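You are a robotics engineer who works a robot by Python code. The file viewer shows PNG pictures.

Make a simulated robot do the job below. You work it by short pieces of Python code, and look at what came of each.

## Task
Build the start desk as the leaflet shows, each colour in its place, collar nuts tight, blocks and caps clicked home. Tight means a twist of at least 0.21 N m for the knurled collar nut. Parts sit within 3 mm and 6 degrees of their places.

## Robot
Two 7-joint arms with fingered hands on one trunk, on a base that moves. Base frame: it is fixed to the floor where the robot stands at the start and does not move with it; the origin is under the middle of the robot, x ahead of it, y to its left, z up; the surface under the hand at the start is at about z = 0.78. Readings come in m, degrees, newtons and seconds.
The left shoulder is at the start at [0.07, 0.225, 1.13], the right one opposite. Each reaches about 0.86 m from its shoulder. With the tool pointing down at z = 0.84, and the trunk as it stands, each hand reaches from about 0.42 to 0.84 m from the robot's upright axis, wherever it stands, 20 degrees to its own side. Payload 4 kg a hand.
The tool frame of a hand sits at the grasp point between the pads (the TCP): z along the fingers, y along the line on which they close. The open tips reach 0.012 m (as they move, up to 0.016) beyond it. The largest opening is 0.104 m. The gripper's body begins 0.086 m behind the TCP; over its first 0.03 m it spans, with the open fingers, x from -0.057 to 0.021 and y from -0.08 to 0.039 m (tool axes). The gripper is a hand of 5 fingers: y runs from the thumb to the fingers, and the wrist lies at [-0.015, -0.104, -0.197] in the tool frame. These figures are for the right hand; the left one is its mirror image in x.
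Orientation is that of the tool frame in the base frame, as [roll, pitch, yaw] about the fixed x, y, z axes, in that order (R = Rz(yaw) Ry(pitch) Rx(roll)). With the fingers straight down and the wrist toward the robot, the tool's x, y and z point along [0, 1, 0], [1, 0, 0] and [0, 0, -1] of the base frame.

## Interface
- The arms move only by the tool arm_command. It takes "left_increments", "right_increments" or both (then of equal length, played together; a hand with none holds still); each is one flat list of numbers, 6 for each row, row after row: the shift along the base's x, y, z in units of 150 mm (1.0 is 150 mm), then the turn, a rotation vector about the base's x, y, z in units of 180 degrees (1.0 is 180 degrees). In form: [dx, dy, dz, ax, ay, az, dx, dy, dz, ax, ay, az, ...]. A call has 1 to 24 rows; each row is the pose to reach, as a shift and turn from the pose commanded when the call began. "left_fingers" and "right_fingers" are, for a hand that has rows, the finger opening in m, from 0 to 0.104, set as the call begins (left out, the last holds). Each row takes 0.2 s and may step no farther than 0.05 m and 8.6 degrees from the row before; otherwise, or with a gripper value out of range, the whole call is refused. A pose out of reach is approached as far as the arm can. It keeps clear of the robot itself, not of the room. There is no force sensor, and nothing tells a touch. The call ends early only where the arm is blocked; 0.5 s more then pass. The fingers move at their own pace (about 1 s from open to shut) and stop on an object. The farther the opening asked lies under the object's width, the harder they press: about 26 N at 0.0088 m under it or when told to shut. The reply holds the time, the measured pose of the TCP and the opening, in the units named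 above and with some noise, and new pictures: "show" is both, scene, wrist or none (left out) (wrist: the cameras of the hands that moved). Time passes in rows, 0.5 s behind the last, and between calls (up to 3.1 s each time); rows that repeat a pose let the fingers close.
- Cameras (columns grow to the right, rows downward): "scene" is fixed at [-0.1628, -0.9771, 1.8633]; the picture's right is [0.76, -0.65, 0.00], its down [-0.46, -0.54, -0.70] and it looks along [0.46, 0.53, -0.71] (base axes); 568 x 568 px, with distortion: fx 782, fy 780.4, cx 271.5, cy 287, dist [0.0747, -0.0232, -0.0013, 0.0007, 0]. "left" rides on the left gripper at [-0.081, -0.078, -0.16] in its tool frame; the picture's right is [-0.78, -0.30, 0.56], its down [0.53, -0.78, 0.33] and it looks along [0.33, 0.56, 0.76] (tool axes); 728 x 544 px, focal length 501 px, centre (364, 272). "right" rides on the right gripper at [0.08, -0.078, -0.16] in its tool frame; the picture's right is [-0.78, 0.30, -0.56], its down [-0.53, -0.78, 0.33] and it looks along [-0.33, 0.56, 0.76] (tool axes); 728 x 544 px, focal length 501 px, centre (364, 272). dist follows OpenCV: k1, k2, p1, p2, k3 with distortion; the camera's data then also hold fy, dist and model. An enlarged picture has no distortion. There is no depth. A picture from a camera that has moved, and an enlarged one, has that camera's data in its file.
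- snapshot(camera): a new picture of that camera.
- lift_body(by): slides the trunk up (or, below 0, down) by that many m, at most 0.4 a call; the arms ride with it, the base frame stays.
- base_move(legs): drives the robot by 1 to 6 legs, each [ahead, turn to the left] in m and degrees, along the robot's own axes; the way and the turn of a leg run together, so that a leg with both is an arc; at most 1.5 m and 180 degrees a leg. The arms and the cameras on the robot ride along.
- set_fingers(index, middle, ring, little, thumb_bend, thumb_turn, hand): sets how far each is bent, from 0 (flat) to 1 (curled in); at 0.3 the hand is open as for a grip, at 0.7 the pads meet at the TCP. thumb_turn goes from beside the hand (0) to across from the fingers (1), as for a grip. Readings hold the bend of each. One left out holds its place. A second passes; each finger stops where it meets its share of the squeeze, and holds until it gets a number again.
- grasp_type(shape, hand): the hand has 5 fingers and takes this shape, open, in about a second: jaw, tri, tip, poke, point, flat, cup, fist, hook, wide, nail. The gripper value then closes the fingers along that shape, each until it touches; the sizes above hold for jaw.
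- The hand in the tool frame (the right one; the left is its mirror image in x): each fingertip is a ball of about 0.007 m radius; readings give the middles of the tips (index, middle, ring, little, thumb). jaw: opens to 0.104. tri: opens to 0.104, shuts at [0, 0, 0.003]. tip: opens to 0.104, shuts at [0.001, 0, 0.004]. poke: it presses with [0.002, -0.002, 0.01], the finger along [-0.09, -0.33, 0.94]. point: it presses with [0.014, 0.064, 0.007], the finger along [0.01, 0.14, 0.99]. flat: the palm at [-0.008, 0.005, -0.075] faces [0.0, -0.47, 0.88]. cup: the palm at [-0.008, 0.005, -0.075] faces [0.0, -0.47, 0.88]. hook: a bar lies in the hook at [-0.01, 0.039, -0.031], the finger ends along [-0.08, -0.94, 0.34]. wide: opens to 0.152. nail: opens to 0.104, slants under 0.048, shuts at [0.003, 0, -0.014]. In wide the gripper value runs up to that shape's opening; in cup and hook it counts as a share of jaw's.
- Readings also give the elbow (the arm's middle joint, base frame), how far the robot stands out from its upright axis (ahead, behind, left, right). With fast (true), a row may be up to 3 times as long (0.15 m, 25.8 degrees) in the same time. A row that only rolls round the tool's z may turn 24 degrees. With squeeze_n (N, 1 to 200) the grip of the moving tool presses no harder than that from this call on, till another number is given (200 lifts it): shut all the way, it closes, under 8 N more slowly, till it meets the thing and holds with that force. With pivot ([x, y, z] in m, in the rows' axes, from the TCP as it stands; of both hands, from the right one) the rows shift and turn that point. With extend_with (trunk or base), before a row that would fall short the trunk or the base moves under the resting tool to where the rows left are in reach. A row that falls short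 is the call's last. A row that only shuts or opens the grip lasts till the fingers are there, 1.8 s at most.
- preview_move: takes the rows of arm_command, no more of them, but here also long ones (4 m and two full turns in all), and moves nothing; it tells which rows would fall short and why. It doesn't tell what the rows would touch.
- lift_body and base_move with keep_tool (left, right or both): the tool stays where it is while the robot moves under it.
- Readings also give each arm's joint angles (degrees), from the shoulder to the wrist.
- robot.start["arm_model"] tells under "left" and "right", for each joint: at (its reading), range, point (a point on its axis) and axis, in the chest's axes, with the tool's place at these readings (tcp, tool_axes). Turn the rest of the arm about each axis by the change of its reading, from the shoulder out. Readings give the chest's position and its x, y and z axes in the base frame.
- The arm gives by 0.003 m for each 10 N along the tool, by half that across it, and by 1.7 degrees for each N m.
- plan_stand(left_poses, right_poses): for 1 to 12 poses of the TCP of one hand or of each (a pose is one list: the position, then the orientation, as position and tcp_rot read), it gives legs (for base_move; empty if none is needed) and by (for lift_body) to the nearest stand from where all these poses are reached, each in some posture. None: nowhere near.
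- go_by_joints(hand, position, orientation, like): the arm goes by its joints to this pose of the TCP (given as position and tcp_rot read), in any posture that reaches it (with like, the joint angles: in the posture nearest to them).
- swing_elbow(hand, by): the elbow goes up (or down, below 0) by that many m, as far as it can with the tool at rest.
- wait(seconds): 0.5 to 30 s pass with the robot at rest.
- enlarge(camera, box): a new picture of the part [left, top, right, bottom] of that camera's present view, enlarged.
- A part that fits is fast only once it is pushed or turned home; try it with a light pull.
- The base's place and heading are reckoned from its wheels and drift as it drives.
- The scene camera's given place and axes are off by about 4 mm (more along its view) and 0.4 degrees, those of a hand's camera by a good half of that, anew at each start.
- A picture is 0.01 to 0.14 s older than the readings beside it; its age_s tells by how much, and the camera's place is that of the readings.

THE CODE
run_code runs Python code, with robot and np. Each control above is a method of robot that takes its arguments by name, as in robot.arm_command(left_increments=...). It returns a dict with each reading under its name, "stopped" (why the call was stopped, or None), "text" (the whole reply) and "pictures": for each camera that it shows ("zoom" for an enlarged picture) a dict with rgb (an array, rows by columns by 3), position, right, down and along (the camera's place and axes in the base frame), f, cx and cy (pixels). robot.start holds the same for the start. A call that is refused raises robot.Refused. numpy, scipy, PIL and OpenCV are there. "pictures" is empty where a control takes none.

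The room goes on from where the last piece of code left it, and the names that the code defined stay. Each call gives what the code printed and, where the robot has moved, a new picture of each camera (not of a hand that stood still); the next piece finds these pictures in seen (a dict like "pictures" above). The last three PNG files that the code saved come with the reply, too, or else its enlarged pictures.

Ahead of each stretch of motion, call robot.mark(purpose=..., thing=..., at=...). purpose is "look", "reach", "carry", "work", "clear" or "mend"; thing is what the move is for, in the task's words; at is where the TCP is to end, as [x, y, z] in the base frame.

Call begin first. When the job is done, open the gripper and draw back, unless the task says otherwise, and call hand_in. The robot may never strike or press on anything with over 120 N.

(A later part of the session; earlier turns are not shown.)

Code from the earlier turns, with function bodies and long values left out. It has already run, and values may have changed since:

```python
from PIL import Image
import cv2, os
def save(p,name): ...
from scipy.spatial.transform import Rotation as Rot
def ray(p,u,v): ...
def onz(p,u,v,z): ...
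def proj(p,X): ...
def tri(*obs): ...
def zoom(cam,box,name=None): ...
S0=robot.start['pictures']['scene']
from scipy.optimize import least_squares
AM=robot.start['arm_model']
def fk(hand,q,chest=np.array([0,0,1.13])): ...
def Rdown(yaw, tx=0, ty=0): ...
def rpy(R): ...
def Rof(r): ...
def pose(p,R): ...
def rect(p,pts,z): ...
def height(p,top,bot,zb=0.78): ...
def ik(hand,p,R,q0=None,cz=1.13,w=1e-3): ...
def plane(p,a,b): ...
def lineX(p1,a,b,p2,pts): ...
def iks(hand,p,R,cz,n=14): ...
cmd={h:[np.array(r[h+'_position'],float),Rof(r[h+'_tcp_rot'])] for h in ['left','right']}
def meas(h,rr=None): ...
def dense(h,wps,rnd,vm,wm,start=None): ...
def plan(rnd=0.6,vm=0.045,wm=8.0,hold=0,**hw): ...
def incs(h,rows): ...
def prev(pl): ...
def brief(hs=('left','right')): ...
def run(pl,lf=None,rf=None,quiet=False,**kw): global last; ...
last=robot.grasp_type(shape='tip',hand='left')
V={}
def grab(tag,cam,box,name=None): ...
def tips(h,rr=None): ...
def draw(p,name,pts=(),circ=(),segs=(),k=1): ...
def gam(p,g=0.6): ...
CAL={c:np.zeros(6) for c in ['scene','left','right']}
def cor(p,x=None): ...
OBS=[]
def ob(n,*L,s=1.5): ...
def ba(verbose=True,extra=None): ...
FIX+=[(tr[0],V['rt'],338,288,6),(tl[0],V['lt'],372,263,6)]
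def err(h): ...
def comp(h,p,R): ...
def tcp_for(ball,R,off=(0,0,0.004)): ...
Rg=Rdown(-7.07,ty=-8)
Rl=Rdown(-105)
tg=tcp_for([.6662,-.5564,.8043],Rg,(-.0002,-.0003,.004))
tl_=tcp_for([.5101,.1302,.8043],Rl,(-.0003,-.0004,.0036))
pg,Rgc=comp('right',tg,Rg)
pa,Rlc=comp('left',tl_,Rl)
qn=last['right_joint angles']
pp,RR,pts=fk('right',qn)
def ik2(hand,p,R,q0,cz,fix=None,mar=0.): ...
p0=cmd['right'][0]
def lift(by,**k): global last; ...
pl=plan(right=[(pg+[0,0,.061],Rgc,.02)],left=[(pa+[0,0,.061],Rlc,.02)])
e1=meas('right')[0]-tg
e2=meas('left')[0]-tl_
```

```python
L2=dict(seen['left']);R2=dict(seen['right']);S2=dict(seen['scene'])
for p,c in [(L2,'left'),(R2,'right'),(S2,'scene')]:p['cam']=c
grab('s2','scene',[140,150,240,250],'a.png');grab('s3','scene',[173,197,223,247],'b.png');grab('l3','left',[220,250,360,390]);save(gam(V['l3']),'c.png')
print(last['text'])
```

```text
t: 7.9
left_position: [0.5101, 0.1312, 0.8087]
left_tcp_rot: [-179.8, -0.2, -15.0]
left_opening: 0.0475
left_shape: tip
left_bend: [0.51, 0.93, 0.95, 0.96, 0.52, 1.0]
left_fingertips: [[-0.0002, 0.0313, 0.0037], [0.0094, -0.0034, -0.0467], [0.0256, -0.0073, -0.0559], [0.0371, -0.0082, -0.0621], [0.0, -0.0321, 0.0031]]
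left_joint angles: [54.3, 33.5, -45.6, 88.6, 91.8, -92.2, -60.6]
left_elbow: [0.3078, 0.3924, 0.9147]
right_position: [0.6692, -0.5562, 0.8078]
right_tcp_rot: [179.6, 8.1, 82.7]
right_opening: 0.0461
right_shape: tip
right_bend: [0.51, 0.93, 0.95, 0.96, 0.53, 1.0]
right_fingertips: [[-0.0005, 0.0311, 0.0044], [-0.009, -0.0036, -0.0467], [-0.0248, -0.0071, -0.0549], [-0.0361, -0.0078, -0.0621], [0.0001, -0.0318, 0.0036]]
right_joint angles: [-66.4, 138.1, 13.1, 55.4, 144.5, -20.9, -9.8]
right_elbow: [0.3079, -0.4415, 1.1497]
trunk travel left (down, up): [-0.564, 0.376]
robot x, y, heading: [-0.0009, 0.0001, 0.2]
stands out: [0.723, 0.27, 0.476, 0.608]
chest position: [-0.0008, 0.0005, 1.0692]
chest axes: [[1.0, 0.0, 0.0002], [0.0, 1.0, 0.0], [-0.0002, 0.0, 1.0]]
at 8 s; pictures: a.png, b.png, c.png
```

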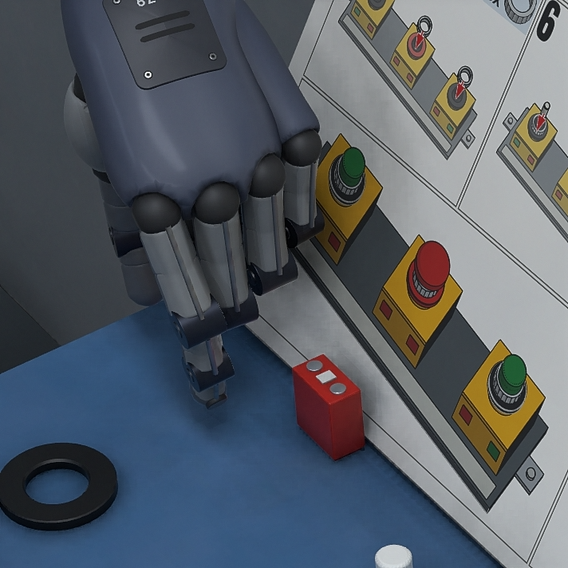

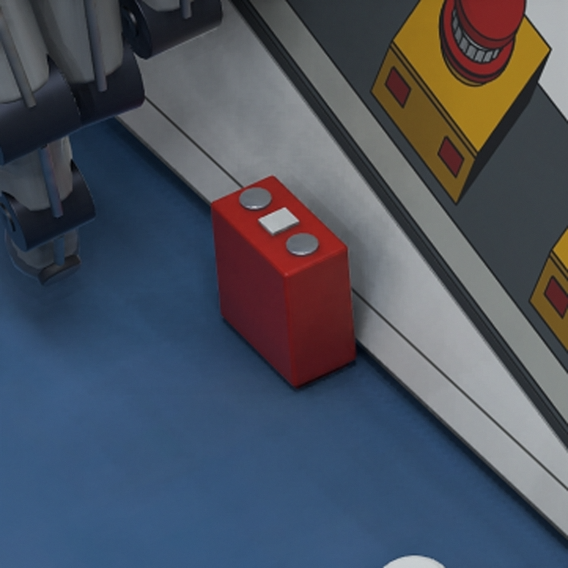

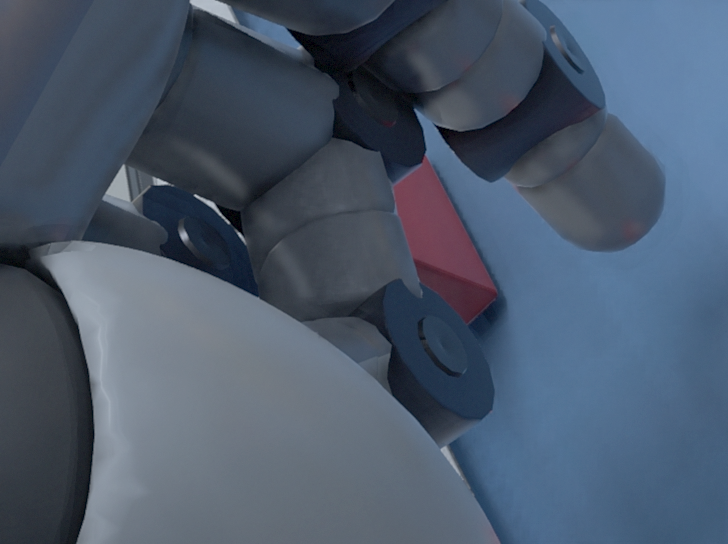

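```python
s3=cor(V['s3'])
print(rect(s3,[(210,204),(272,175),(349,247),(286,278)],.808))
print('bottom',onz(s3,297,388,.781),onz(s3,357,361,.781),onz(s3,221,318,.781),'left cam',onz(cor(V['l3']),497,300,.781))
print('leaflet foot',onz(s3,568,545,.781),onz(s3,360,345,.781),onz(s3,118,120,.781))
d=np.abs(cv2.GaussianBlur(S2['rgb'].astype(float),(0,0),.8)-cv2.GaussianBlur(S0['rgb'].astype(float),(0,0),.8)).max(2)
Image.fromarray(np.clip(d*4,0,255).astype(np.uint8)).save('a.png')
r2=V['r2']
ob('Gb',(r2,357,273));ob('Gb1',(r2,347,189));ob('Gb2',(r2,401,229));ob('Gb3',(r2,359,362));ob('Gb4',(r2,299,324));ob('Gb4b',(r2,207,339));ob('Gb3b',(r2,262,371));ob('lidA2',(r2,55,200));ob('lidA1',(R2,46,215),s=1);ob('lidA3',(R2,107,537),s=1)
PT=ba(False);print(PT['Gb'],PT['Gb1'],PT['Gb3'],PT['Gb3b'])
```

```text
(array([0.5343, 0.0676, 0.808 ]), np.float64(0.0257), np.float64(0.0138), np.float64(85.8), np.float64(86.8))
bottom [0.5268 0.0554 0.781 ] [0.5398 0.0542 0.781 ] [0.5281 0.0804 0.781 ] left cam [0.5303 0.0824 0.781 ]
leaflet foot [ 0.5378 -0.011   0.781 ] [0.5429 0.0574 0.781 ] [0.5478 0.1393 0.781 ]
scene [1.3 0.2 7. ] [-0.04 -0.12 -0.02] +- [2.7 2.7 2.7] [0.11 0.1  0.09]
left [2.9 0.4 0.3] [ 0.05 -0.17 -0.12] +- [0.8 0.7 1.6] [0.14 0.14 0.15]
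right [-1.2  0.7 -0.7] [ 0.18  0.46 -0.29] +- [0.5 0.5 1.5] [0.06 0.06 0.14]
rms 0.68 worst [('Gb4b', 'right', [-2.7, 0.2]), ('lidA2', 'right', [2.3, 0.3]), ('Gb3b', 'right', [2.2, -0.3]), ('Gb2', 'right', [2.1, -0.8]), ('lidA2', 'right', [-1.8, -0.0])]
[ 0.6657 -0.5549  0.813 ] [ 0.6789 -0.5501  0.8117] [ 0.6525 -0.5602  0.8116] [ 0.6526 -0.5602  0.7854]
at 8 s; pictures: a.png
```

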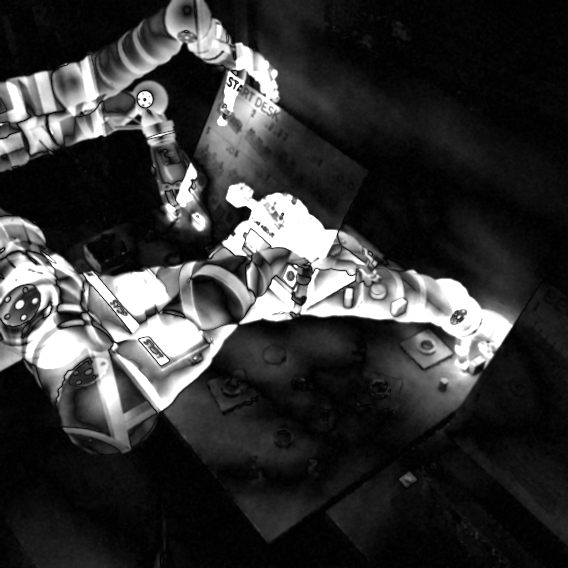

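```python
for i in range(3):
    rr=robot.snapshot(camera='right');p=rr['pictures']['right'];print(p['position'],p['along'],p['age_s'],rr.get('right_position'),rr.get('right_tcp_rot'),rr.get('t'))
print(R2['position'],R2['along'],r2['position'],r2['along'],r2['age_s'])
print(rr['text'])
grab('r3','right',[280,250,440,490],'a.png')
def tool(h,X,rr=None):
    p,R=meas(h,rr);return (np.array(X)-p)@R
def ontoolplane(p,u,v,h,ax,val):
    o,d=ray(p,u,v);P,R=meas(h);ot=(o-P)@R;dt=d@R;return ot+dt*(val-ot[ax])/dt[ax]
s2=cor(V['s2'],np.array([0,.0002,.0024,-.0014,-.0014,.0031]))
print('middle DIP hub',ontoolplane(cor(V['l3']),443,346,'left',0,.003),'index DIP hub',ontoolplane(cor(V['l3']),563,46,'left',0,-.008))
for n,uv,x in [('index PIP hub',(180,333),-.006),('index DIP hub',(192,380),-.008),('ring PIP hub',(254,283),.020),('little PIP hub',(289,236),.036)]:
    print(n,ontoolplane(s2,*uv,'left',0,x))
grab('s4','scene',[150,165,205,220]);save(gam(V['s4']),'b.png')
```

```text
[ 0.6036 -0.445   0.9551] [ 0.5021 -0.5051 -0.7021] 0.025 None None None
[ 0.6036 -0.445   0.9551] [ 0.5021 -0.5051 -0.7021] 0.025 None None None
[ 0.6036 -0.445   0.9551] [ 0.5021 -0.5051 -0.7021] 0.025 None None None
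[ 0.6036 -0.445   0.9551] [ 0.5021 -0.5051 -0.7021] [ 0.6036 -0.445   0.9551] [ 0.5021 -0.5051 -0.7021] 0.025
taken
middle DIP hub [ 0.003   0.003  -0.0311] index DIP hub [-0.008   0.0374 -0.0124]
index PIP hub [-0.006   0.0312 -0.0204]
index DIP hub [-0.008   0.0458 -0.0101]
ring PIP hub [ 0.02    0.0433 -0.0431]
little PIP hub [ 0.036   0.0397 -0.0564]
at 8 s; pictures: a.png, b.png
```

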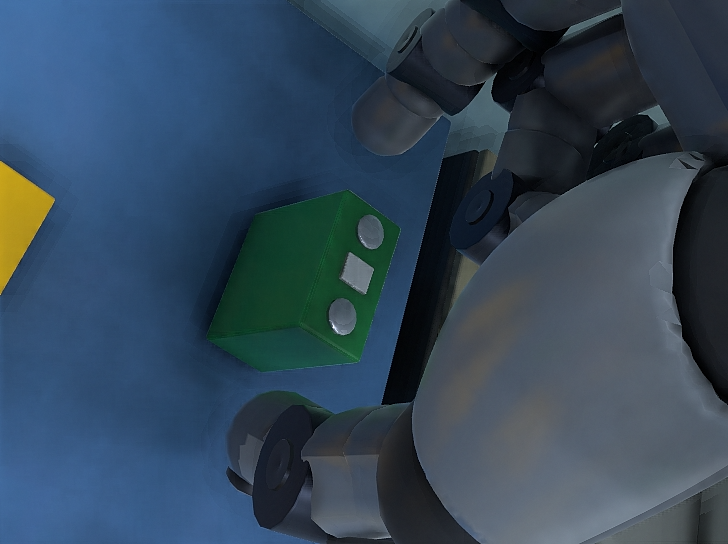

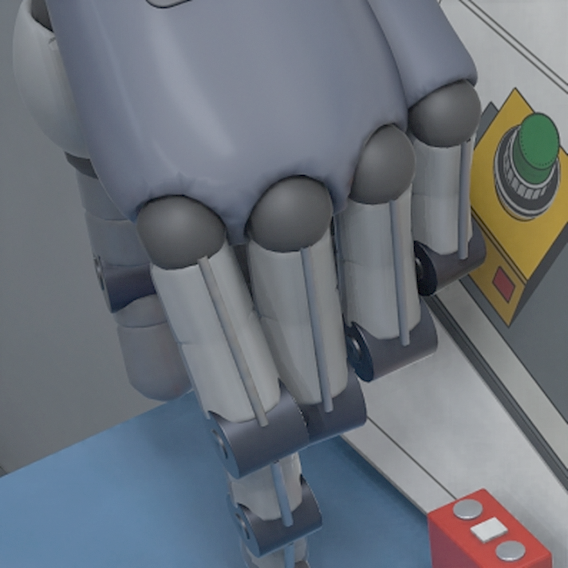

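```python
DV={}  # per-view pose errors, keyed by the reported camera place
def vkey(p): return None if p['cam']=='scene' else (p['cam'],)+tuple(np.round(p['position'],4))
CT={'right':np.array([.08,-.078,-.16]),'left':np.array([-.081,-.078,-.16])}
def cor(p,x=None,dv=None):
    x=CAL[p['cam']] if x is None else x
    A=np.stack([p['right'],p['down'],p['along']],1)
    U,_,Vt=np.linalg.svd(A);A=U@Vt
    A2=A@Rot.from_rotvec(x[3:]).as_matrix();pos=np.array(p['position'])+A@x[:3]
    if dv is None: dv=DV.get(vkey(p))
    if dv is not None and p['cam']!='scene':
        piv=pos+A2@np.array([0,.034,.192]);Rd=Rot.from_rotvec(dv[3:]).as_matrix()
        pos=piv+Rd@(pos-piv)+dv[:3];A2=Rd@A2
    q=dict(p);q['position']=pos;q['right'],q['down'],q['along']=A2.T;return q
def raw(p): return cor(p,None,np.zeros(6))   # mount-corrected, in the frame of the readings of that moment
def ba(verbose=True,st=.0006,sr=.15):
    names=sorted({o[0] for o in OBS});ix={n:i for i,n in enumerate(names)}
    X0=np.array([tri(*[(cor(p),u,v) for m,p,u,v,s in OBS if m==n])[0] for n in names])
    cams=['scene','left','right']
    pics={id(o[1]):o[1] for o in OBS+FIX}
    keys=sorted({vkey(o[1]) for o in OBS}-{None});nk=len(keys);n0=18+6*nk
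    pri=np.r_[[.003,.003,.005,.005,.005,.005],[.002]*3,[.003]*3,[.002]*3,[.003]*3,([st]*3+[np.radians(sr)]*3)*nk]
    G={}
    for i,o in enumerate(OBS):G.setdefault(id(o[1]),[]).append(i)
    UV=np.array([o[2:4] for o in OBS],float);SG=np.array([o[4] for o in OBS],float);IX=np.array([ix[o[0]] for o in OBS])
    def f(x):
        C={c:x[6*i:6*i+6] for i,c in enumerate(cams)};X=x[n0:].reshape(-1,3);D={k:x[18+6*i:24+6*i] for i,k in enumerate(keys)}
        R=np.zeros((len(OBS),2))
        for k,ii in G.items():
            p=pics[k];q=cor(p,C[p['cam']],D.get(vkey(p)));XX=X[IX[ii]];d=(XX-q['position'])@q['along']
            R[ii]=(proj(q,XX)-UV[ii])/np.hypot(SG[ii],.00012*q['f']/d)[:,None]
        r=[x[:n0]/pri,R.ravel()]
        for Xf,p,u,v,s in FIX:
            q=cor(p,C[p['cam']],np.zeros(6));d=(Xf-q['position'])@q['along'];r.append((proj(q,Xf)[0]-[u,v])/np.hypot(s,.0003*q['f']/d))
        return np.concatenate(r)
    x0=np.r_[np.concatenate([CAL[c] for c in cams]),np.concatenate([DV.get(k,np.zeros(6)) for k in keys]),X0.ravel()]
    s=least_squares(f,x0,x_scale=1e-3,loss='soft_l1',f_scale=2.,max_nfev=15)
    sd=np.sqrt(np.diag(np.linalg.inv(s.jac.T@s.jac)))
    for i,c in enumerate(cams):
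        CAL[c]=s.x[6*i:6*i+6];print(c,(CAL[c][:3]*1000).round(1),np.degrees(CAL[c][3:]).round(2),'+-',(sd[6*i:6*i+3]*1000).round(1),np.degrees(sd[6*i+3:6*i+6]).round(2))
    for i,k in enumerate(keys):
        DV[k]=s.x[18+6*i:24+6*i]
        if verbose:print(k[0],np.array(k[1:]),(DV[k][:3]*1000).round(1),np.degrees(DV[k][3:]).round(2))
    r=s.fun[n0:].reshape(-1,2);print('rms',np.sqrt((r**2).mean()).round(2),'worst',[(OBS[i][0] if i<len(OBS) else 'fix',OBS[i][1]['cam'] if i<len(OBS) else '',r[i].round(1).tolist()) for i in np.argsort(-(r**2).sum(1))[:5]])
    return {n:s.x[n0:].reshape(-1,3)[ix[n]] for n in names}
s3=V['s3'];ob('Ra_n',(s3,221,318),(V['l3'],497,300),s=2)
PT=ba()
for n in ['Gb','Gb1','Gb3','Gb3b','Ra','Ra3b','Ra_n','H1pp','H1pm','H1pmb']:print(n,PT[n])
q=raw(r2);zt=PT['Gb1'][2]-DV[vkey(r2)][2]
c,*o=rect(q,[(347,189),(401,229),(359,362),(299,324)],zt);print(c,o,'in tool mm',tool('right',c)*1000)
print(rect(cor(s3),[(210,204),(272,175),(349,247),(286,278)],PT['Ra1'][2]))
```

```text
scene [0.1 0.4 2.7] [-0.05 -0.06  0.14] +- [2.6 2.7 3. ] [0.11 0.1  0.1 ]
left [ 2.4  0.1 -0.1] [-0.04  0.01 -0.02] +- [0.7 0.7 1.7] [0.15 0.14 0.15]
right [ 0.   0.  -0.7] [ 0.02  0.18 -0.01] +- [0.7 0.6 1.6] [0.13 0.14 0.14]
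left [0.4463 0.2277 1.0223] [ 0.5 -0.   0.2] [-0.03 -0.05  0.06]
left [0.4548 0.225  0.9664] [-0.5  0.1 -0.2] [ 0.01  0.02 -0.02]
right [ 0.3364 -0.3453  1.2116] [ 0.  -0.1  0.1] [-0.05 -0.04  0.02]
right [ 0.5956 -0.4249  1.0138] [ 0.3 -0.4  0.5] [-0.05 -0.02  0.03]
right [ 0.6036 -0.445   0.9551] [-0.3  0.5 -0.6] [ 0.01 -0.02 -0.08]
rms 0.35 worst [('Gb4b', 'right', [-1.7, 0.4]), ('lidA3', 'right', [1.1, -0.1]), ('lidA2', 'scene', [-0.3, 1.1]), ('lidA3', 'right', [-0.7, 0.6]), ('lidA1', 'scene', [-0.7, 0.4])]
Gb [ 0.6666 -0.5563  0.8105]
Gb1 [ 0.6799 -0.5515  0.8092]
Gb3 [ 0.6532 -0.5616  0.8092]
Gb3b [ 0.6534 -0.5614  0.7825]
Ra [0.5106 0.1301 0.8096]
Ra3b [0.501  0.1197 0.781 ]
Ra_n [0.5299 0.0818 0.7799]
H1pp [0.3707 0.1255 0.8225]
H1pm [0.3663 0.0588 0.8225]
H1pmb [0.3661 0.059  0.7867]
[ 0.667  -0.557   0.8098] [np.float64(0.0254), np.float64(0.0137), np.float64(-7.1), np.float64(-6.7)] in tool mm [-1.364  -2.0766 -1.8079]
(array([0.5351, 0.0678, 0.8081]), np.float64(0.0257), np.float64(0.0138), np.float64(85.8), np.float64(86.9))
at 8 s; pictures: none, as the robot has not moved
```

```python
robot.mark(purpose='mend',thing='red block',at=[0.535,0.068,0.808])
Rl=Rdown(-93.8,ty=13);tl_=tcp_for([.5351,.0678,.8042],Rl,(-.0002,-.0004,.0035))
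pa,Rlc=comp('left',tl_,Rl)
p0=cmd['left'][0]
pl=plan(left=[(p0+[0,-.01,.028],Rdown(-101,ty=6),.02),(pa+[-.006,0,.026],Rlc,.025)],right=[(cmd['right'][0]+[-.0017,-.0001,.0018],None)])
prev(pl);run(pl)
grab('l4','left',[300,280,450,470],'a.png');grab('r4','right',[280,250,440,490],'b.png');grab('s5','scene',[160,165,230,235],'c.png')
```

```text
5 rows: every row is in reach
left fingertips at the last pose, as now bent (base frame): [[0.528, 0.034, 0.829], [0.528, 0.07, 0.88], [0.542, 0.072, 0.893], [0.552, 0.073, 0.901], [0.532, 0.098, 0.83]]
right fingertips at the last pose, as now bent (base frame): [[0.697, -0.56, 0.806], [0.662, -0.557, 0.857], [0.658, -0.572, 0.868], [0.655, -0.581, 0.876], [0.635, -0.552, 0.807]]
left t 9.6 pos [0.5299 0.0659 0.834 ] err mm [-1.9 -0.7  1.2] rot err [0.1  0.4  0.22] open 0.0475 q [53.7, 30.6, -46.2, 100.0, 77.3, -79.7, -44.8] elb [0.3126, 0.3819, 0.9082] cz 1.0691
right t 9.6 pos [ 0.6675 -0.5572  0.8089] err mm [ 1.3 -0.8  0.6] rot err [ 0.28 -0.13 -0.01] open 0.0461 q [-66.1, 136.7, 15.3, 56.2, 139.1, -21.5, -6.6] elb [0.3008, -0.447, 1.1497] cz 1.0691
at 10 s; pictures: scene, left, a.png, b.png, c.png
```

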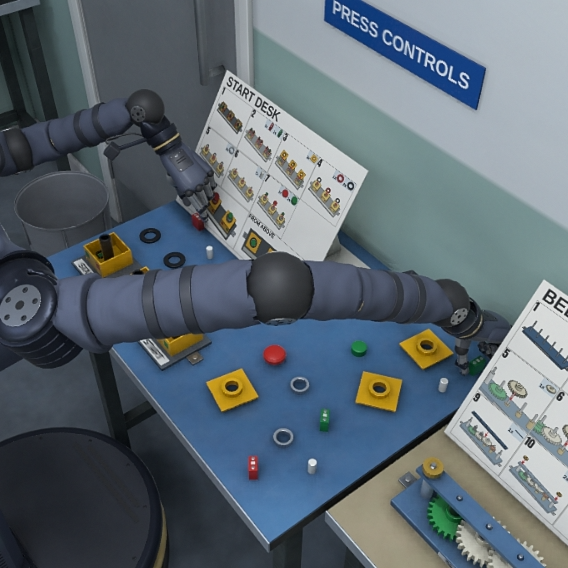

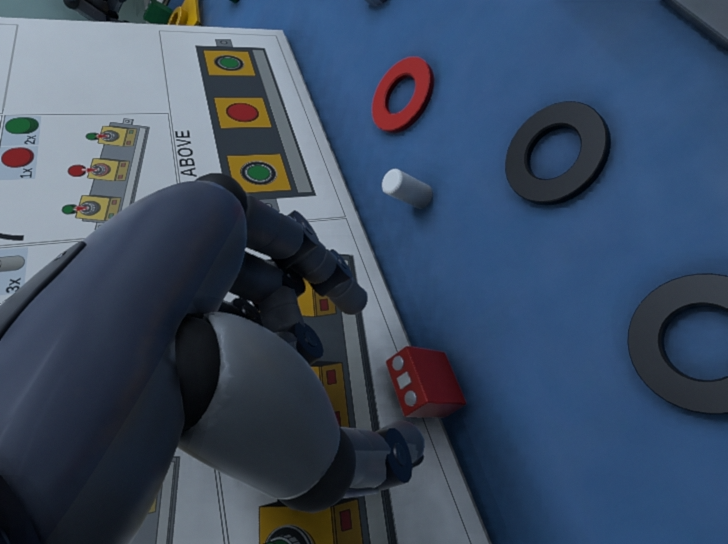

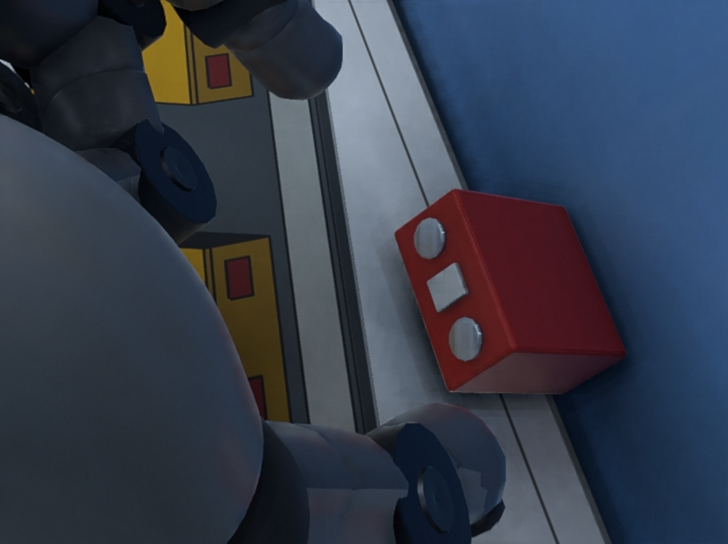

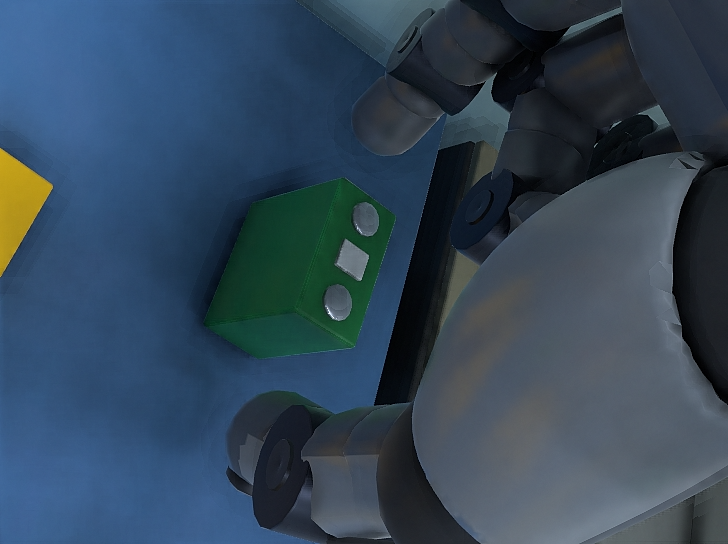

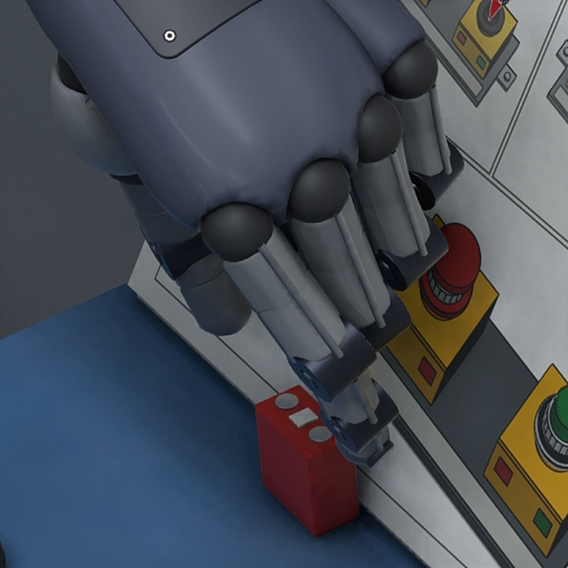

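```python
l4=V['l4'];r4=V['r4']
ob('Rn',(s3,279,219),(l4,447,285));ob('Rn1',(s3,272,175),(l4,450,391));ob('Rn2',(s3,210,204),(l4,516,350));ob('Rn3',(s3,286,278),(l4,457,188));ob('Rn4',(s3,349,247),(l4,395,232));ob('Rn3b',(s3,297,388),(l4,565,207));ob('Ra_n',(l4,625,355))
ob('Gb',(r4,351,260));ob('Gb1',(r4,343,177));ob('Gb2',(r4,396,216));ob('Gb3',(r4,354,347));ob('Gb4',(r4,296,309));ob('lidA2',(r4,53,187))
PT=ba()
for n in ['Rn','Rn1','Rn2','Rn3','Rn4','Rn3b']:print(n,PT[n])
c=np.mean([PT['Rn%d'%i] for i in range(1,5)],0)-DV[vkey(l4)][:3];print(c)
cg=np.mean([PT['Gb%d'%i] for i in range(1,5)],0)-DV[vkey(r4)][:3];print('green top in tool',tool('right',cg)*1000)
tl_=tcp_for(c-[0,0,.004],Rl,(-.0002,-.0004,.0035));pa,Rlc=comp('left',tl_,Rl)
run(plan(left=[(pa+[-.001,0,.012],Rlc,.012),(pa,Rlc,.01)]))
print((meas('left')[0]-tl_)*1000)
grab('l5','left',[300,280,450,470],'a.png');grab('s6','scene',[160,175,230,245],'c.png')
```

```text
scene [-0.3  0.4  2.4] [-0.1  -0.02  0.1 ] +- [2.6 2.7 2.9] [0.11 0.1  0.1 ]
left [2.3 0.2 0.5] [-0.06  0.   -0.06] +- [0.7 0.7 1.5] [0.15 0.14 0.15]
right [-0.   0.1  0.1] [ 0.    0.2  -0.02] +- [0.7 0.6 1.5] [0.12 0.14 0.14]
left [0.4222 0.1495 0.9705] [0.4 0.4 0.2] [-0.   -0.    0.03]
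left [0.4463 0.2277 1.0223] [ 0.3 -0.1 -0. ] [-0.01 -0.03  0.08]
left [0.4548 0.225  0.9664] [-0.6 -0.2 -0.1] [ 0.    0.02 -0.03]
right [ 0.3364 -0.3453  1.2116] [-0.  -0.2  0.1] [-0.07 -0.03  0.02]
right [ 0.5956 -0.4249  1.0138] [ 0.4 -0.4  0.5] [-0.06 -0.02  0.06]
right [ 0.6013 -0.4458  0.9561] [-0.2  0.1  0. ] [ 0.01 -0.01 -0.05]
right [ 0.6036 -0.445   0.9551] [-0.2  0.4 -0.7] [ 0.01 -0.01 -0.06]
rms 0.38 worst [('Ra_n', 'scene', [1.4, -1.2]), ('Gb4b', 'right', [-1.7, 0.4]), ('lidA2', 'scene', [-0.4, 1.1]), ('lidA3', 'right', [1.1, -0.0]), ('lidA3', 'right', [-0.7, 0.6])]
Rn [0.5354 0.0675 0.8078]
Rn1 [0.5432 0.0799 0.8064]
Rn2 [0.5299 0.081  0.8062]
Rn3 [0.5278 0.0553 0.806 ]
Rn4 [0.5413 0.0543 0.8064]
Rn3b [0.528  0.0554 0.7792]
[0.5351 0.0673 0.806 ]
green top in tool [-0.178  -0.1385  0.7574]
left t 10.7 pos [0.5333 0.0667 0.8034] err mm [-3.1 -0.9 -0.8] rot err [0.08 0.1  0.02] open 0.0475 q [50.9, 30.8, -47.1, 98.4, 75.8, -76.8, -48.5] elb [0.3066, 0.3829, 0.8933] cz 1.0691
[-1.2284 -0.2031 -2.0599]
at 11 s; pictures: scene, left, a.png, c.png
```

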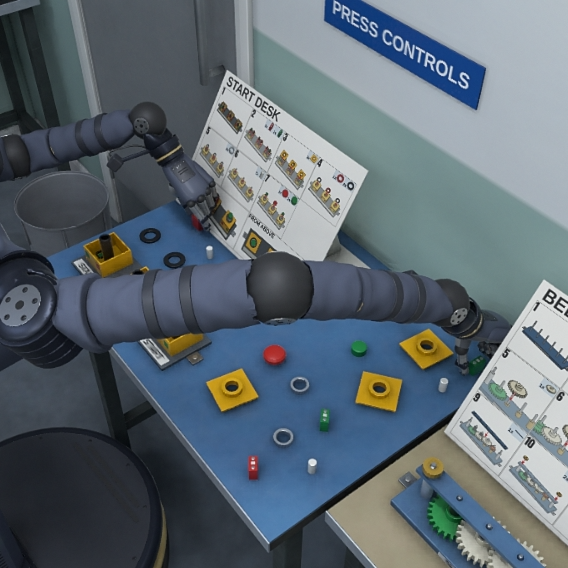

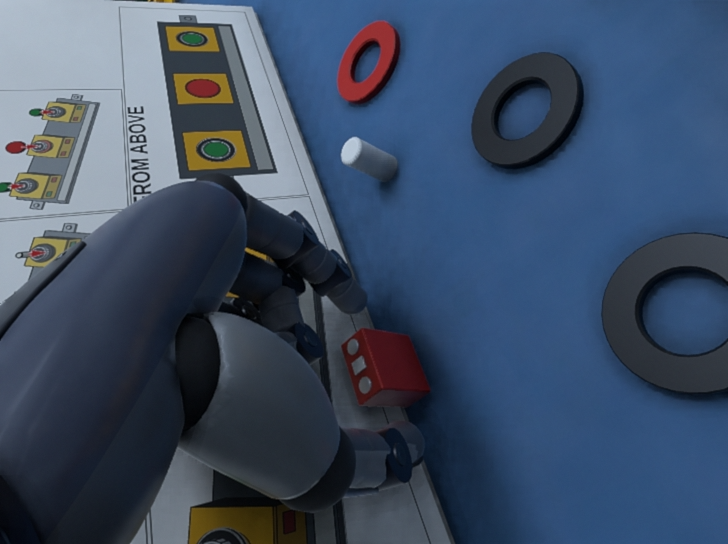

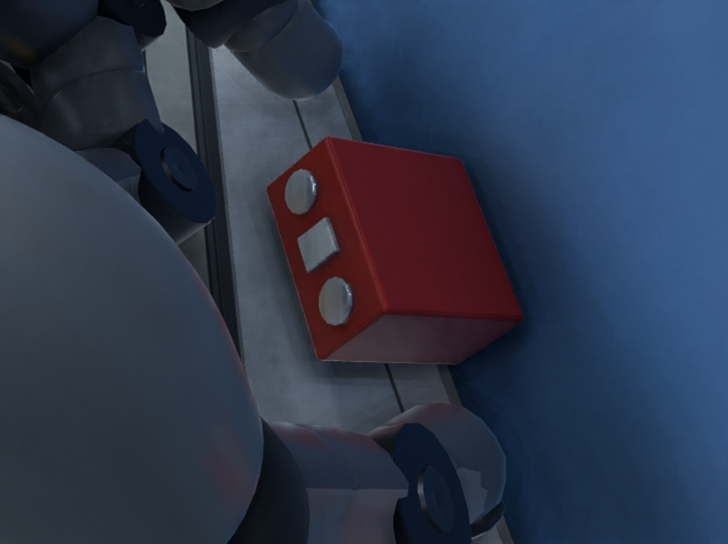

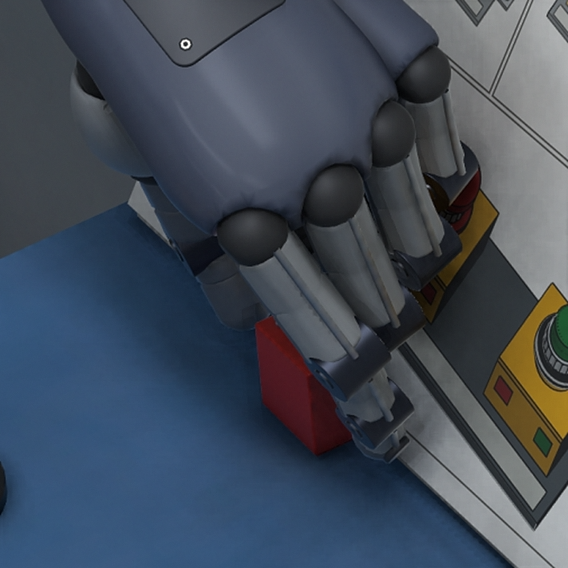

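```python
def pnp(obs,X0,R0_,up=None,verbose=False):
    # obs: (camera, model point, u, v); up: sigma in degrees for keeping the model's z upright
    def f(x):
        R=Rot.from_rotvec(x[3:]).as_matrix()@R0_
        r=[(proj(q,R@np.array(m)+x[:3])[0]-[u,v])/1.2 for q,m,u,v in obs]
        if up: r.append(R[:2,2]/np.radians(up))
        return np.concatenate(r)
    s=least_squares(f,np.r_[X0,0,0,0],x_scale=[1e-3]*3+[1e-2]*3)
    R=Rot.from_rotvec(s.x[3:]).as_matrix()@R0_
    if verbose:print('res px',(s.fun*1.2).round(1))
    return s.x[:3],R
Rz=lambda a:Rot.from_euler('z',a,degrees=True).as_matrix()
BL,BW,BH=.0256/2,.0134/2,.0269
def eul(R):return Rot.from_matrix(R).as_euler('xyz',degrees=True).round(1)
q=raw(V['l5'])
# model: x toward the index finger, y to its left, origin at the top's middle
X,R=pnp([(q,(BL,-BW,0),328,136),(q,(BL,BW,0),266,188),(q,(-BL,BW,0),319,361),(q,(-BL,-BW,0),386,314),(q,(0,0,.0014),317,245),(q,(-BL,-BW,-BH),523,317),(q,(BL,-BW,-BH),461,158)],[.535,.067,.806],Rz(-94),up=.3,verbose=True)
print(X,eul(R),'ball mid',tips('left')[[0,4]].mean(0))
q=raw(V['r4'])
X,R=pnp([(q,(BL,BW,0),343,177),(q,(BL,-BW,0),396,216),(q,(-BL,-BW,0),354,347),(q,(-BL,BW,0),296,309),(q,(0,0,.0014),351,260),(q,(-BL,BW,-BH),204,323),(q,(-BL,-BW,-BH),257,357)],[.667,-.557,.808],Rz(-7),up=.3,verbose=True)
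print(X,eul(R),'ball mid',tips('right')[[0,4]].mean(0))
```

```text
res px [-0.4  0.6  0.7 -0.8  0.1 -0.9  0.7 -1.7 -1.4  0.6  0.7  2.2 -0.4  0.1  0.8  1.4]
[0.5361 0.0672 0.807 ] [ -0.2  -0.4 -95.1] ball mid [0.534  0.0671 0.8001]
res px [ 0.1  0.3 -0.9  0.1 -1.3 -0.3 -0.5  0.   2.1 -0.9 -0.6  0.5  1.1  0.4 -0.4 -0.4]
[ 0.6682 -0.5587  0.8064] [ 0.1 -0.1 -6.9] ball mid [ 0.6669 -0.558   0.805 ]
at 11 s; pictures: none, as the robot has not moved
```

```python
run(plan(left=[(cmd['left'][0]+[.0015,0,.0025],None)],right=[(cmd['right'][0]+[.0003,-.0002,-.0015],None)],rnd=0))
robot.mark(purpose='reach',thing='red block and green block',at=[float(v) for v in meas('left')[0]])
def hold(hs,n=1): return {h:[(cmd[h][0].copy(),cmd[h][1].copy())]*n for h in hs}
run(hold(['left','right'],2),lf=0.0,rf=0.0)
print(last['left_fingertips'],last['right_fingertips'],last['left_bend'],last['right_bend'])
grab('l6','left',[310,290,440,450],'a.png');grab('r6','right',[288,290,418,450],'b.png');grab('s7','scene',[160,175,230,245],'c.png')
```

```text
left t 11.3 pos [0.5362 0.0666 0.8064] err mm [-1.7 -1.  -0.3] rot err [0.19 0.19 0.05] open 0.0475 q [51.3, 30.6, -47.0, 98.0, 76.0, -77.0, -48.6] elb [0.3054, 0.3787, 0.8967] cz 1.0691
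right t 11.3 pos [ 0.6665 -0.5558  0.8085] err mm [0.  0.8 1.7] rot err [ 0.28 -0.13 -0.01] open 0.0461 q [-66.4, 136.7, 15.5, 56.0, 139.1, -21.5, -6.7] elb [0.2992, -0.4447, 1.1496] cz 1.0691
left t 13.4 pos [0.5363 0.0669 0.8065] err mm [-1.6 -0.7 -0.2] rot err [0.19 0.19 0.15] open 0.0185 q [51.3, 30.6, -47.0, 98.0, 76.0, -77.0, -48.6] elb [0.3058, 0.381, 0.8982] cz 1.0691
right t 13.4 pos [ 0.6665 -0.5559  0.8086] err mm [0.  0.7 1.8] rot err [ 0.28 -0.13 -0.01] open 0.0161 q [-66.4, 136.7, 15.6, 55.9, 139.1, -21.5, -6.7] elb [0.2992, -0.4447, 1.1496] cz 1.0691
[[-0.0008, 0.0154, 0.0036], [0.0091, -0.0036, -0.0542], [0.0237, -0.0072, -0.0619], [0.0354, -0.0063, -0.0682], [-0.0017, -0.0175, 0.0027]] [[0.0002, 0.0158, 0.0041], [-0.0092, -0.0024, -0.0562], [-0.0248, -0.0071, -0.064], [-0.036, -0.0072, -0.0683], [-0.0003, -0.0179, 0.0039]] [0.63, 0.98, 1.0, 1.0, 0.61, 1.0] [0.62, 0.99, 1.0, 1.0, 0.62, 1.0]
at 13 s; pictures: scene, right, left, a.png, b.png, c.png
```

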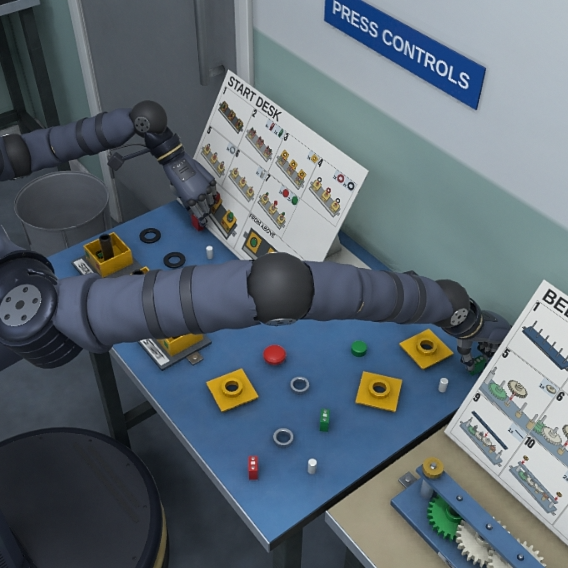

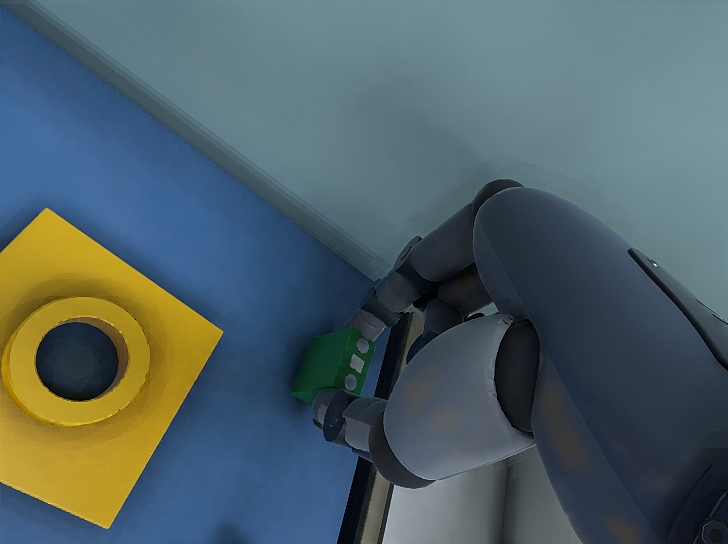

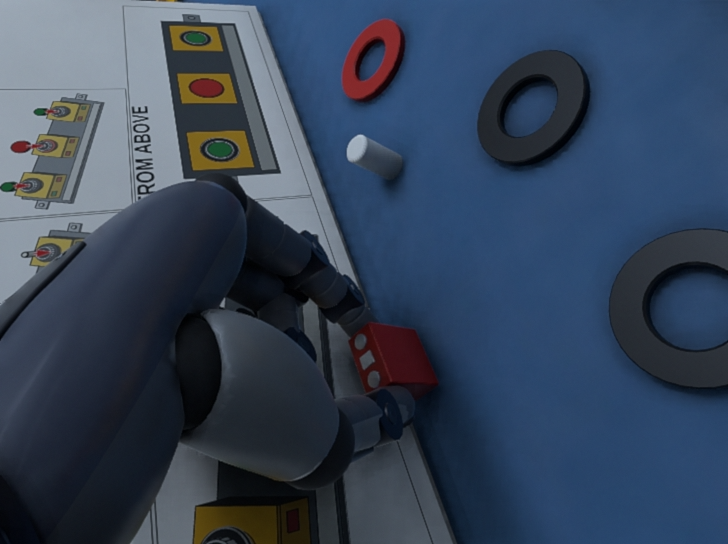

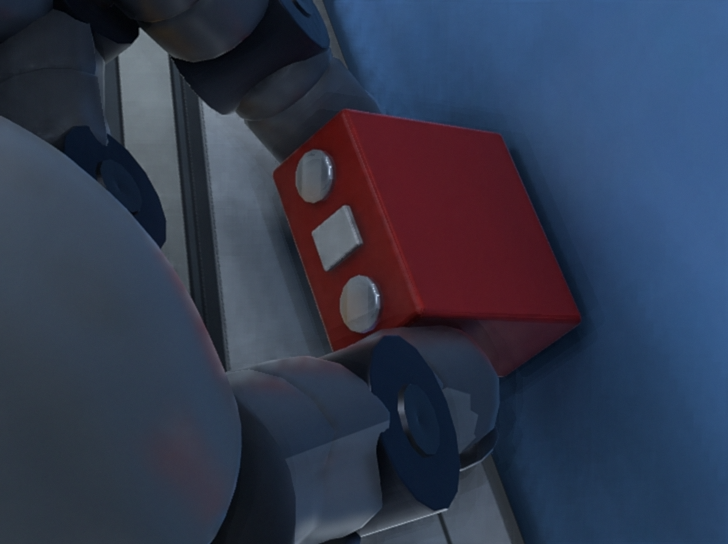

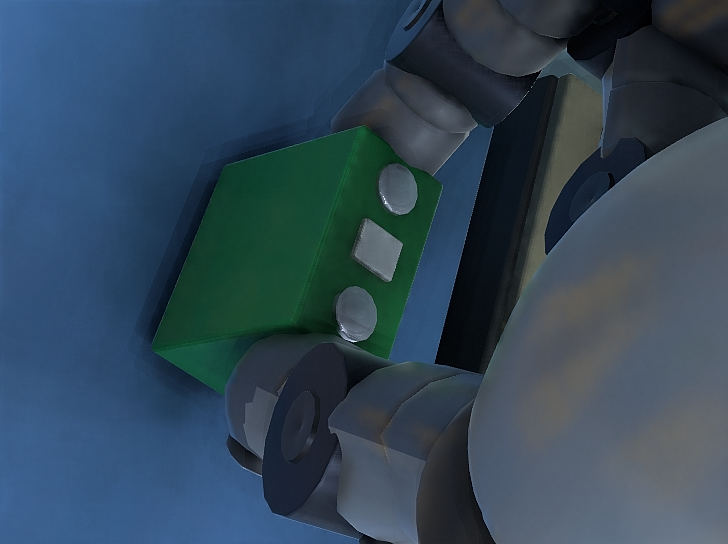

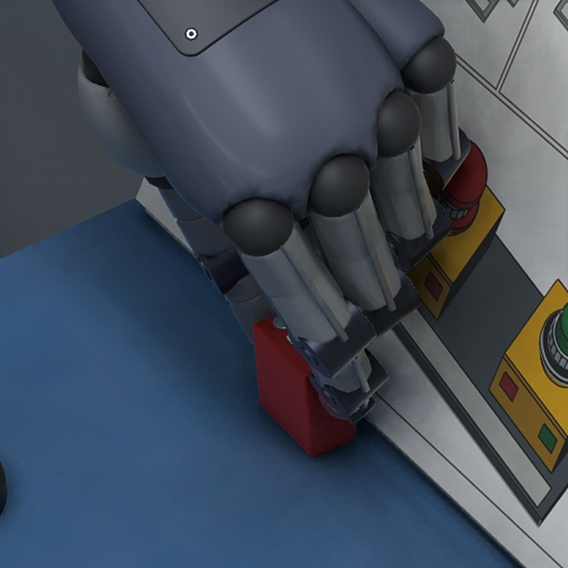

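```python
print('left index DIP',ontoolplane(raw(V['l6']),305,8,'left',0,-.0085),'thumb IP',ontoolplane(raw(V['l6']),418,420,'left',0,-.0105))
print('right index DIP',ontoolplane(raw(V['r6']),422,17,'right',0,.008),'thumb IP',ontoolplane(raw(V['r6']),298,425,'right',0,.0085))
def best(hand,p,R,cz):
    lo,hi=np.array(AM[hand]['range']).T;out=[]
    sg=1 if hand=='right' else 1
    for q3 in [-40,-60,-80,-100,-120]:
      for q5,q7 in [(0,60),(80,-80)]:
        q,e,ea,el=ik2(hand,np.array(p),R,[40,30,q3,100,q5,-80,q7],cz,fix=(2,q3))
        if e<.001 and ea<.3 and el[2]>.9: out.append((np.min(np.minimum(q-lo,hi-q)),q.tolist(),el.tolist()))
    return max(out) if out else None
for cz in [1.22,1.28]:
    for n,h,p,R in [('H2+L','left',[.33,-.009,.82],Rdown(-3.8,ty=13)),('H3-','right',[.32,-.172,.82],Rdown(-3.8,ty=-8)),('H1-','right',[.335,.075,.82],Rdown(-3.8)),('H1+','right',[.337,.113,.82],Rdown(176.2)),('H3+','right',[.323,-.134,.82],Rdown(176.2)),
       ('Rc','right',[.669,-.374,.808],Rdown(-6)),('Rb','right',[.616,-.295,.808],Rdown(40)),('Rd','right',[.247,-.46,.808],Rdown(50)),('pinA','right',[.592,-.545,.80],Rdown(-20)),('gcap1','right',[.675,-.314,.79],Rdown(0)),('lidA','right',[.635,-.47,.795],Rdown(-10))]:
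        print(cz,n,best(h,p,R,cz))
```

```text
left index DIP [-0.0085  0.0259 -0.0039] thumb IP [-0.0105 -0.0279 -0.0153]
right index DIP [ 0.008   0.0216 -0.0109] thumb IP [ 0.0085 -0.0286 -0.0165]
1.22 H2+L (np.float64(12.0), [73.0, 1.0, -120.0, 118.0, 34.0, -103.0, 119.0], [0.38, 0.22, 1.11])
1.22 H3- (np.float64(5.0), [64.0, 44.0, -120.0, 139.0, 8.0, -97.0, 109.0], [0.29, -0.44, 1.1])
1.22 H1- (np.float64(18.0), [76.0, -5.0, -120.0, 112.0, 37.0, -95.0, 133.0], [0.38, -0.18, 1.13])
1.22 H1+ (np.float64(17.0), [69.0, -6.0, -100.0, 70.0, 109.0, -83.0, -103.0], [0.37, -0.17, 1.1])
1.22 H3+ (np.float64(31.0), [68.0, 36.0, -100.0, 105.0, 103.0, -84.0, -110.0], [0.33, -0.4, 1.11])
1.22 Rc (np.float64(64.0), [61.0, 47.0, -80.0, 66.0, 53.0, -40.0, 39.0], [0.28, -0.45, 1.11])
1.22 Rb (np.float64(69.0), [49.0, 47.0, -60.0, 71.0, 83.0, -45.0, -29.0], [0.25, -0.46, 1.07])
1.22 Rd (np.float64(36.0), [43.0, 105.0, -100.0, 108.0, -18.0, 25.0, 64.0], [0.02, -0.55, 1.27])
1.22 pinA (np.float64(63.0), [56.0, 63.0, -80.0, 65.0, 60.0, -32.0, 39.0], [0.21, -0.51, 1.13])
1.22 gcap1 (np.float64(63.0), [60.0, 42.0, -80.0, 65.0, 51.0, -39.0, 38.0], [0.3, -0.43, 1.09])
1.22 lidA (np.float64(61.0), [58.0, 55.0, -80.0, 63.0, 62.0, -33.0, 31.0], [0.24, -0.48, 1.12])
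1.28 H2+L (np.float64(23.0), [-1.0, 4.0, -60.0, 110.0, -36.0, -92.0, 46.0], [0.07, 0.23, 0.95])
1.28 H3- (np.float64(14.0), [56.0, 43.0, -120.0, 130.0, 1.0, -92.0, 110.0], [0.28, -0.44, 1.13])
1.28 H1- (np.float64(21.0), [63.0, -2.0, -120.0, 104.0, 25.0, -94.0, 127.0], [0.36, -0.19, 1.12])
1.28 H1+ (np.float64(15.0), [61.0, -8.0, -100.0, 61.0, 103.0, -82.0, -109.0], [0.35, -0.16, 1.12])
1.28 H3+ (np.float64(33.0), [61.0, 33.0, -100.0, 97.0, 97.0, -82.0, -115.0], [0.32, -0.39, 1.14])
1.28 Rc (np.float64(53.0), [56.0, 42.0, -80.0, 55.0, 53.0, -32.0, 37.0], [0.29, -0.43, 1.14])
1.28 Rb (np.float64(60.0), [55.0, 45.0, -80.0, 62.0, 99.0, -33.0, -38.0], [0.27, -0.44, 1.14])
1.28 Rd (np.float64(44.0), [35.0, 95.0, -100.0, 100.0, 1.0, 23.0, 44.0], [0.06, -0.56, 1.29])
1.28 pinA (np.float64(53.0), [51.0, 57.0, -80.0, 55.0, 62.0, -25.0, 36.0], [0.23, -0.49, 1.16])
1.28 gcap1 (np.float64(52.0), [55.0, 36.0, -80.0, 54.0, 51.0, -31.0, 35.0], [0.3, -0.4, 1.12])
1.28 lidA (np.float64(49.0), [53.0, 49.0, -80.0, 51.0, 65.0, -26.0, 26.0], [0.26, -0.46, 1.14])
at 13 s; pictures: none, as the robot has not moved
```

```python
robot.mark(purpose='carry',thing='red block to the STOP housing, green block to the right housing',at=[0.331,-0.012,0.89])
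pL=cmd['left'][0];pR=cmd['right'][0]
pl=plan(left=[(pL+[-.008,0,.03],None,.02),([.49,.065,.885],Rdown(-80,ty=13)),([.42,.05,.90],Rdown(-50,ty=13))],right=[(pR+[-.002,.008,.035],None,.02),([.62,-.50,.87],None),([.46,-.42,.88],None)])
prev(pl);run(pl)
grab('l7','left',[310,290,440,450],'a.png');grab('r7','right',[288,290,418,450],'b.png')
```

```text
9 rows: every row is in reach
left fingertips at the last pose, as now bent (base frame): [[0.428, 0.037, 0.896], [0.412, 0.05, 0.956], [0.42, 0.061, 0.966], [0.428, 0.068, 0.974], [0.405, 0.063, 0.897]]
right fingertips at the last pose, as now bent (base frame): [[0.476, -0.422, 0.877], [0.457, -0.42, 0.938], [0.451, -0.434, 0.948], [0.45, -0.444, 0.955], [0.443, -0.418, 0.878]]
left t 15.9 pos [0.419  0.0511 0.8995] err mm [-1.   1.1 -0.5] rot err [-0.06  0.08  0.1 ] open 0.0187 q [56.8, 27.8, -50.1, 134.9, 48.6, -101.9, 25.7] elb [0.3283, 0.3665, 0.9181] cz 1.0688
right t 15.9 pos [ 0.4626 -0.4178  0.8829] err mm [2.6 2.2 2.9] rot err [0.11 0.09 0.06] open 0.016 q [-10.7, 128.1, -10.7, 124.5, 63.0, -33.9, 69.4] elb [0.125, -0.4879, 1.2627] cz 1.0688
at 16 s; pictures: scene, right, left, a.png, b.png
```

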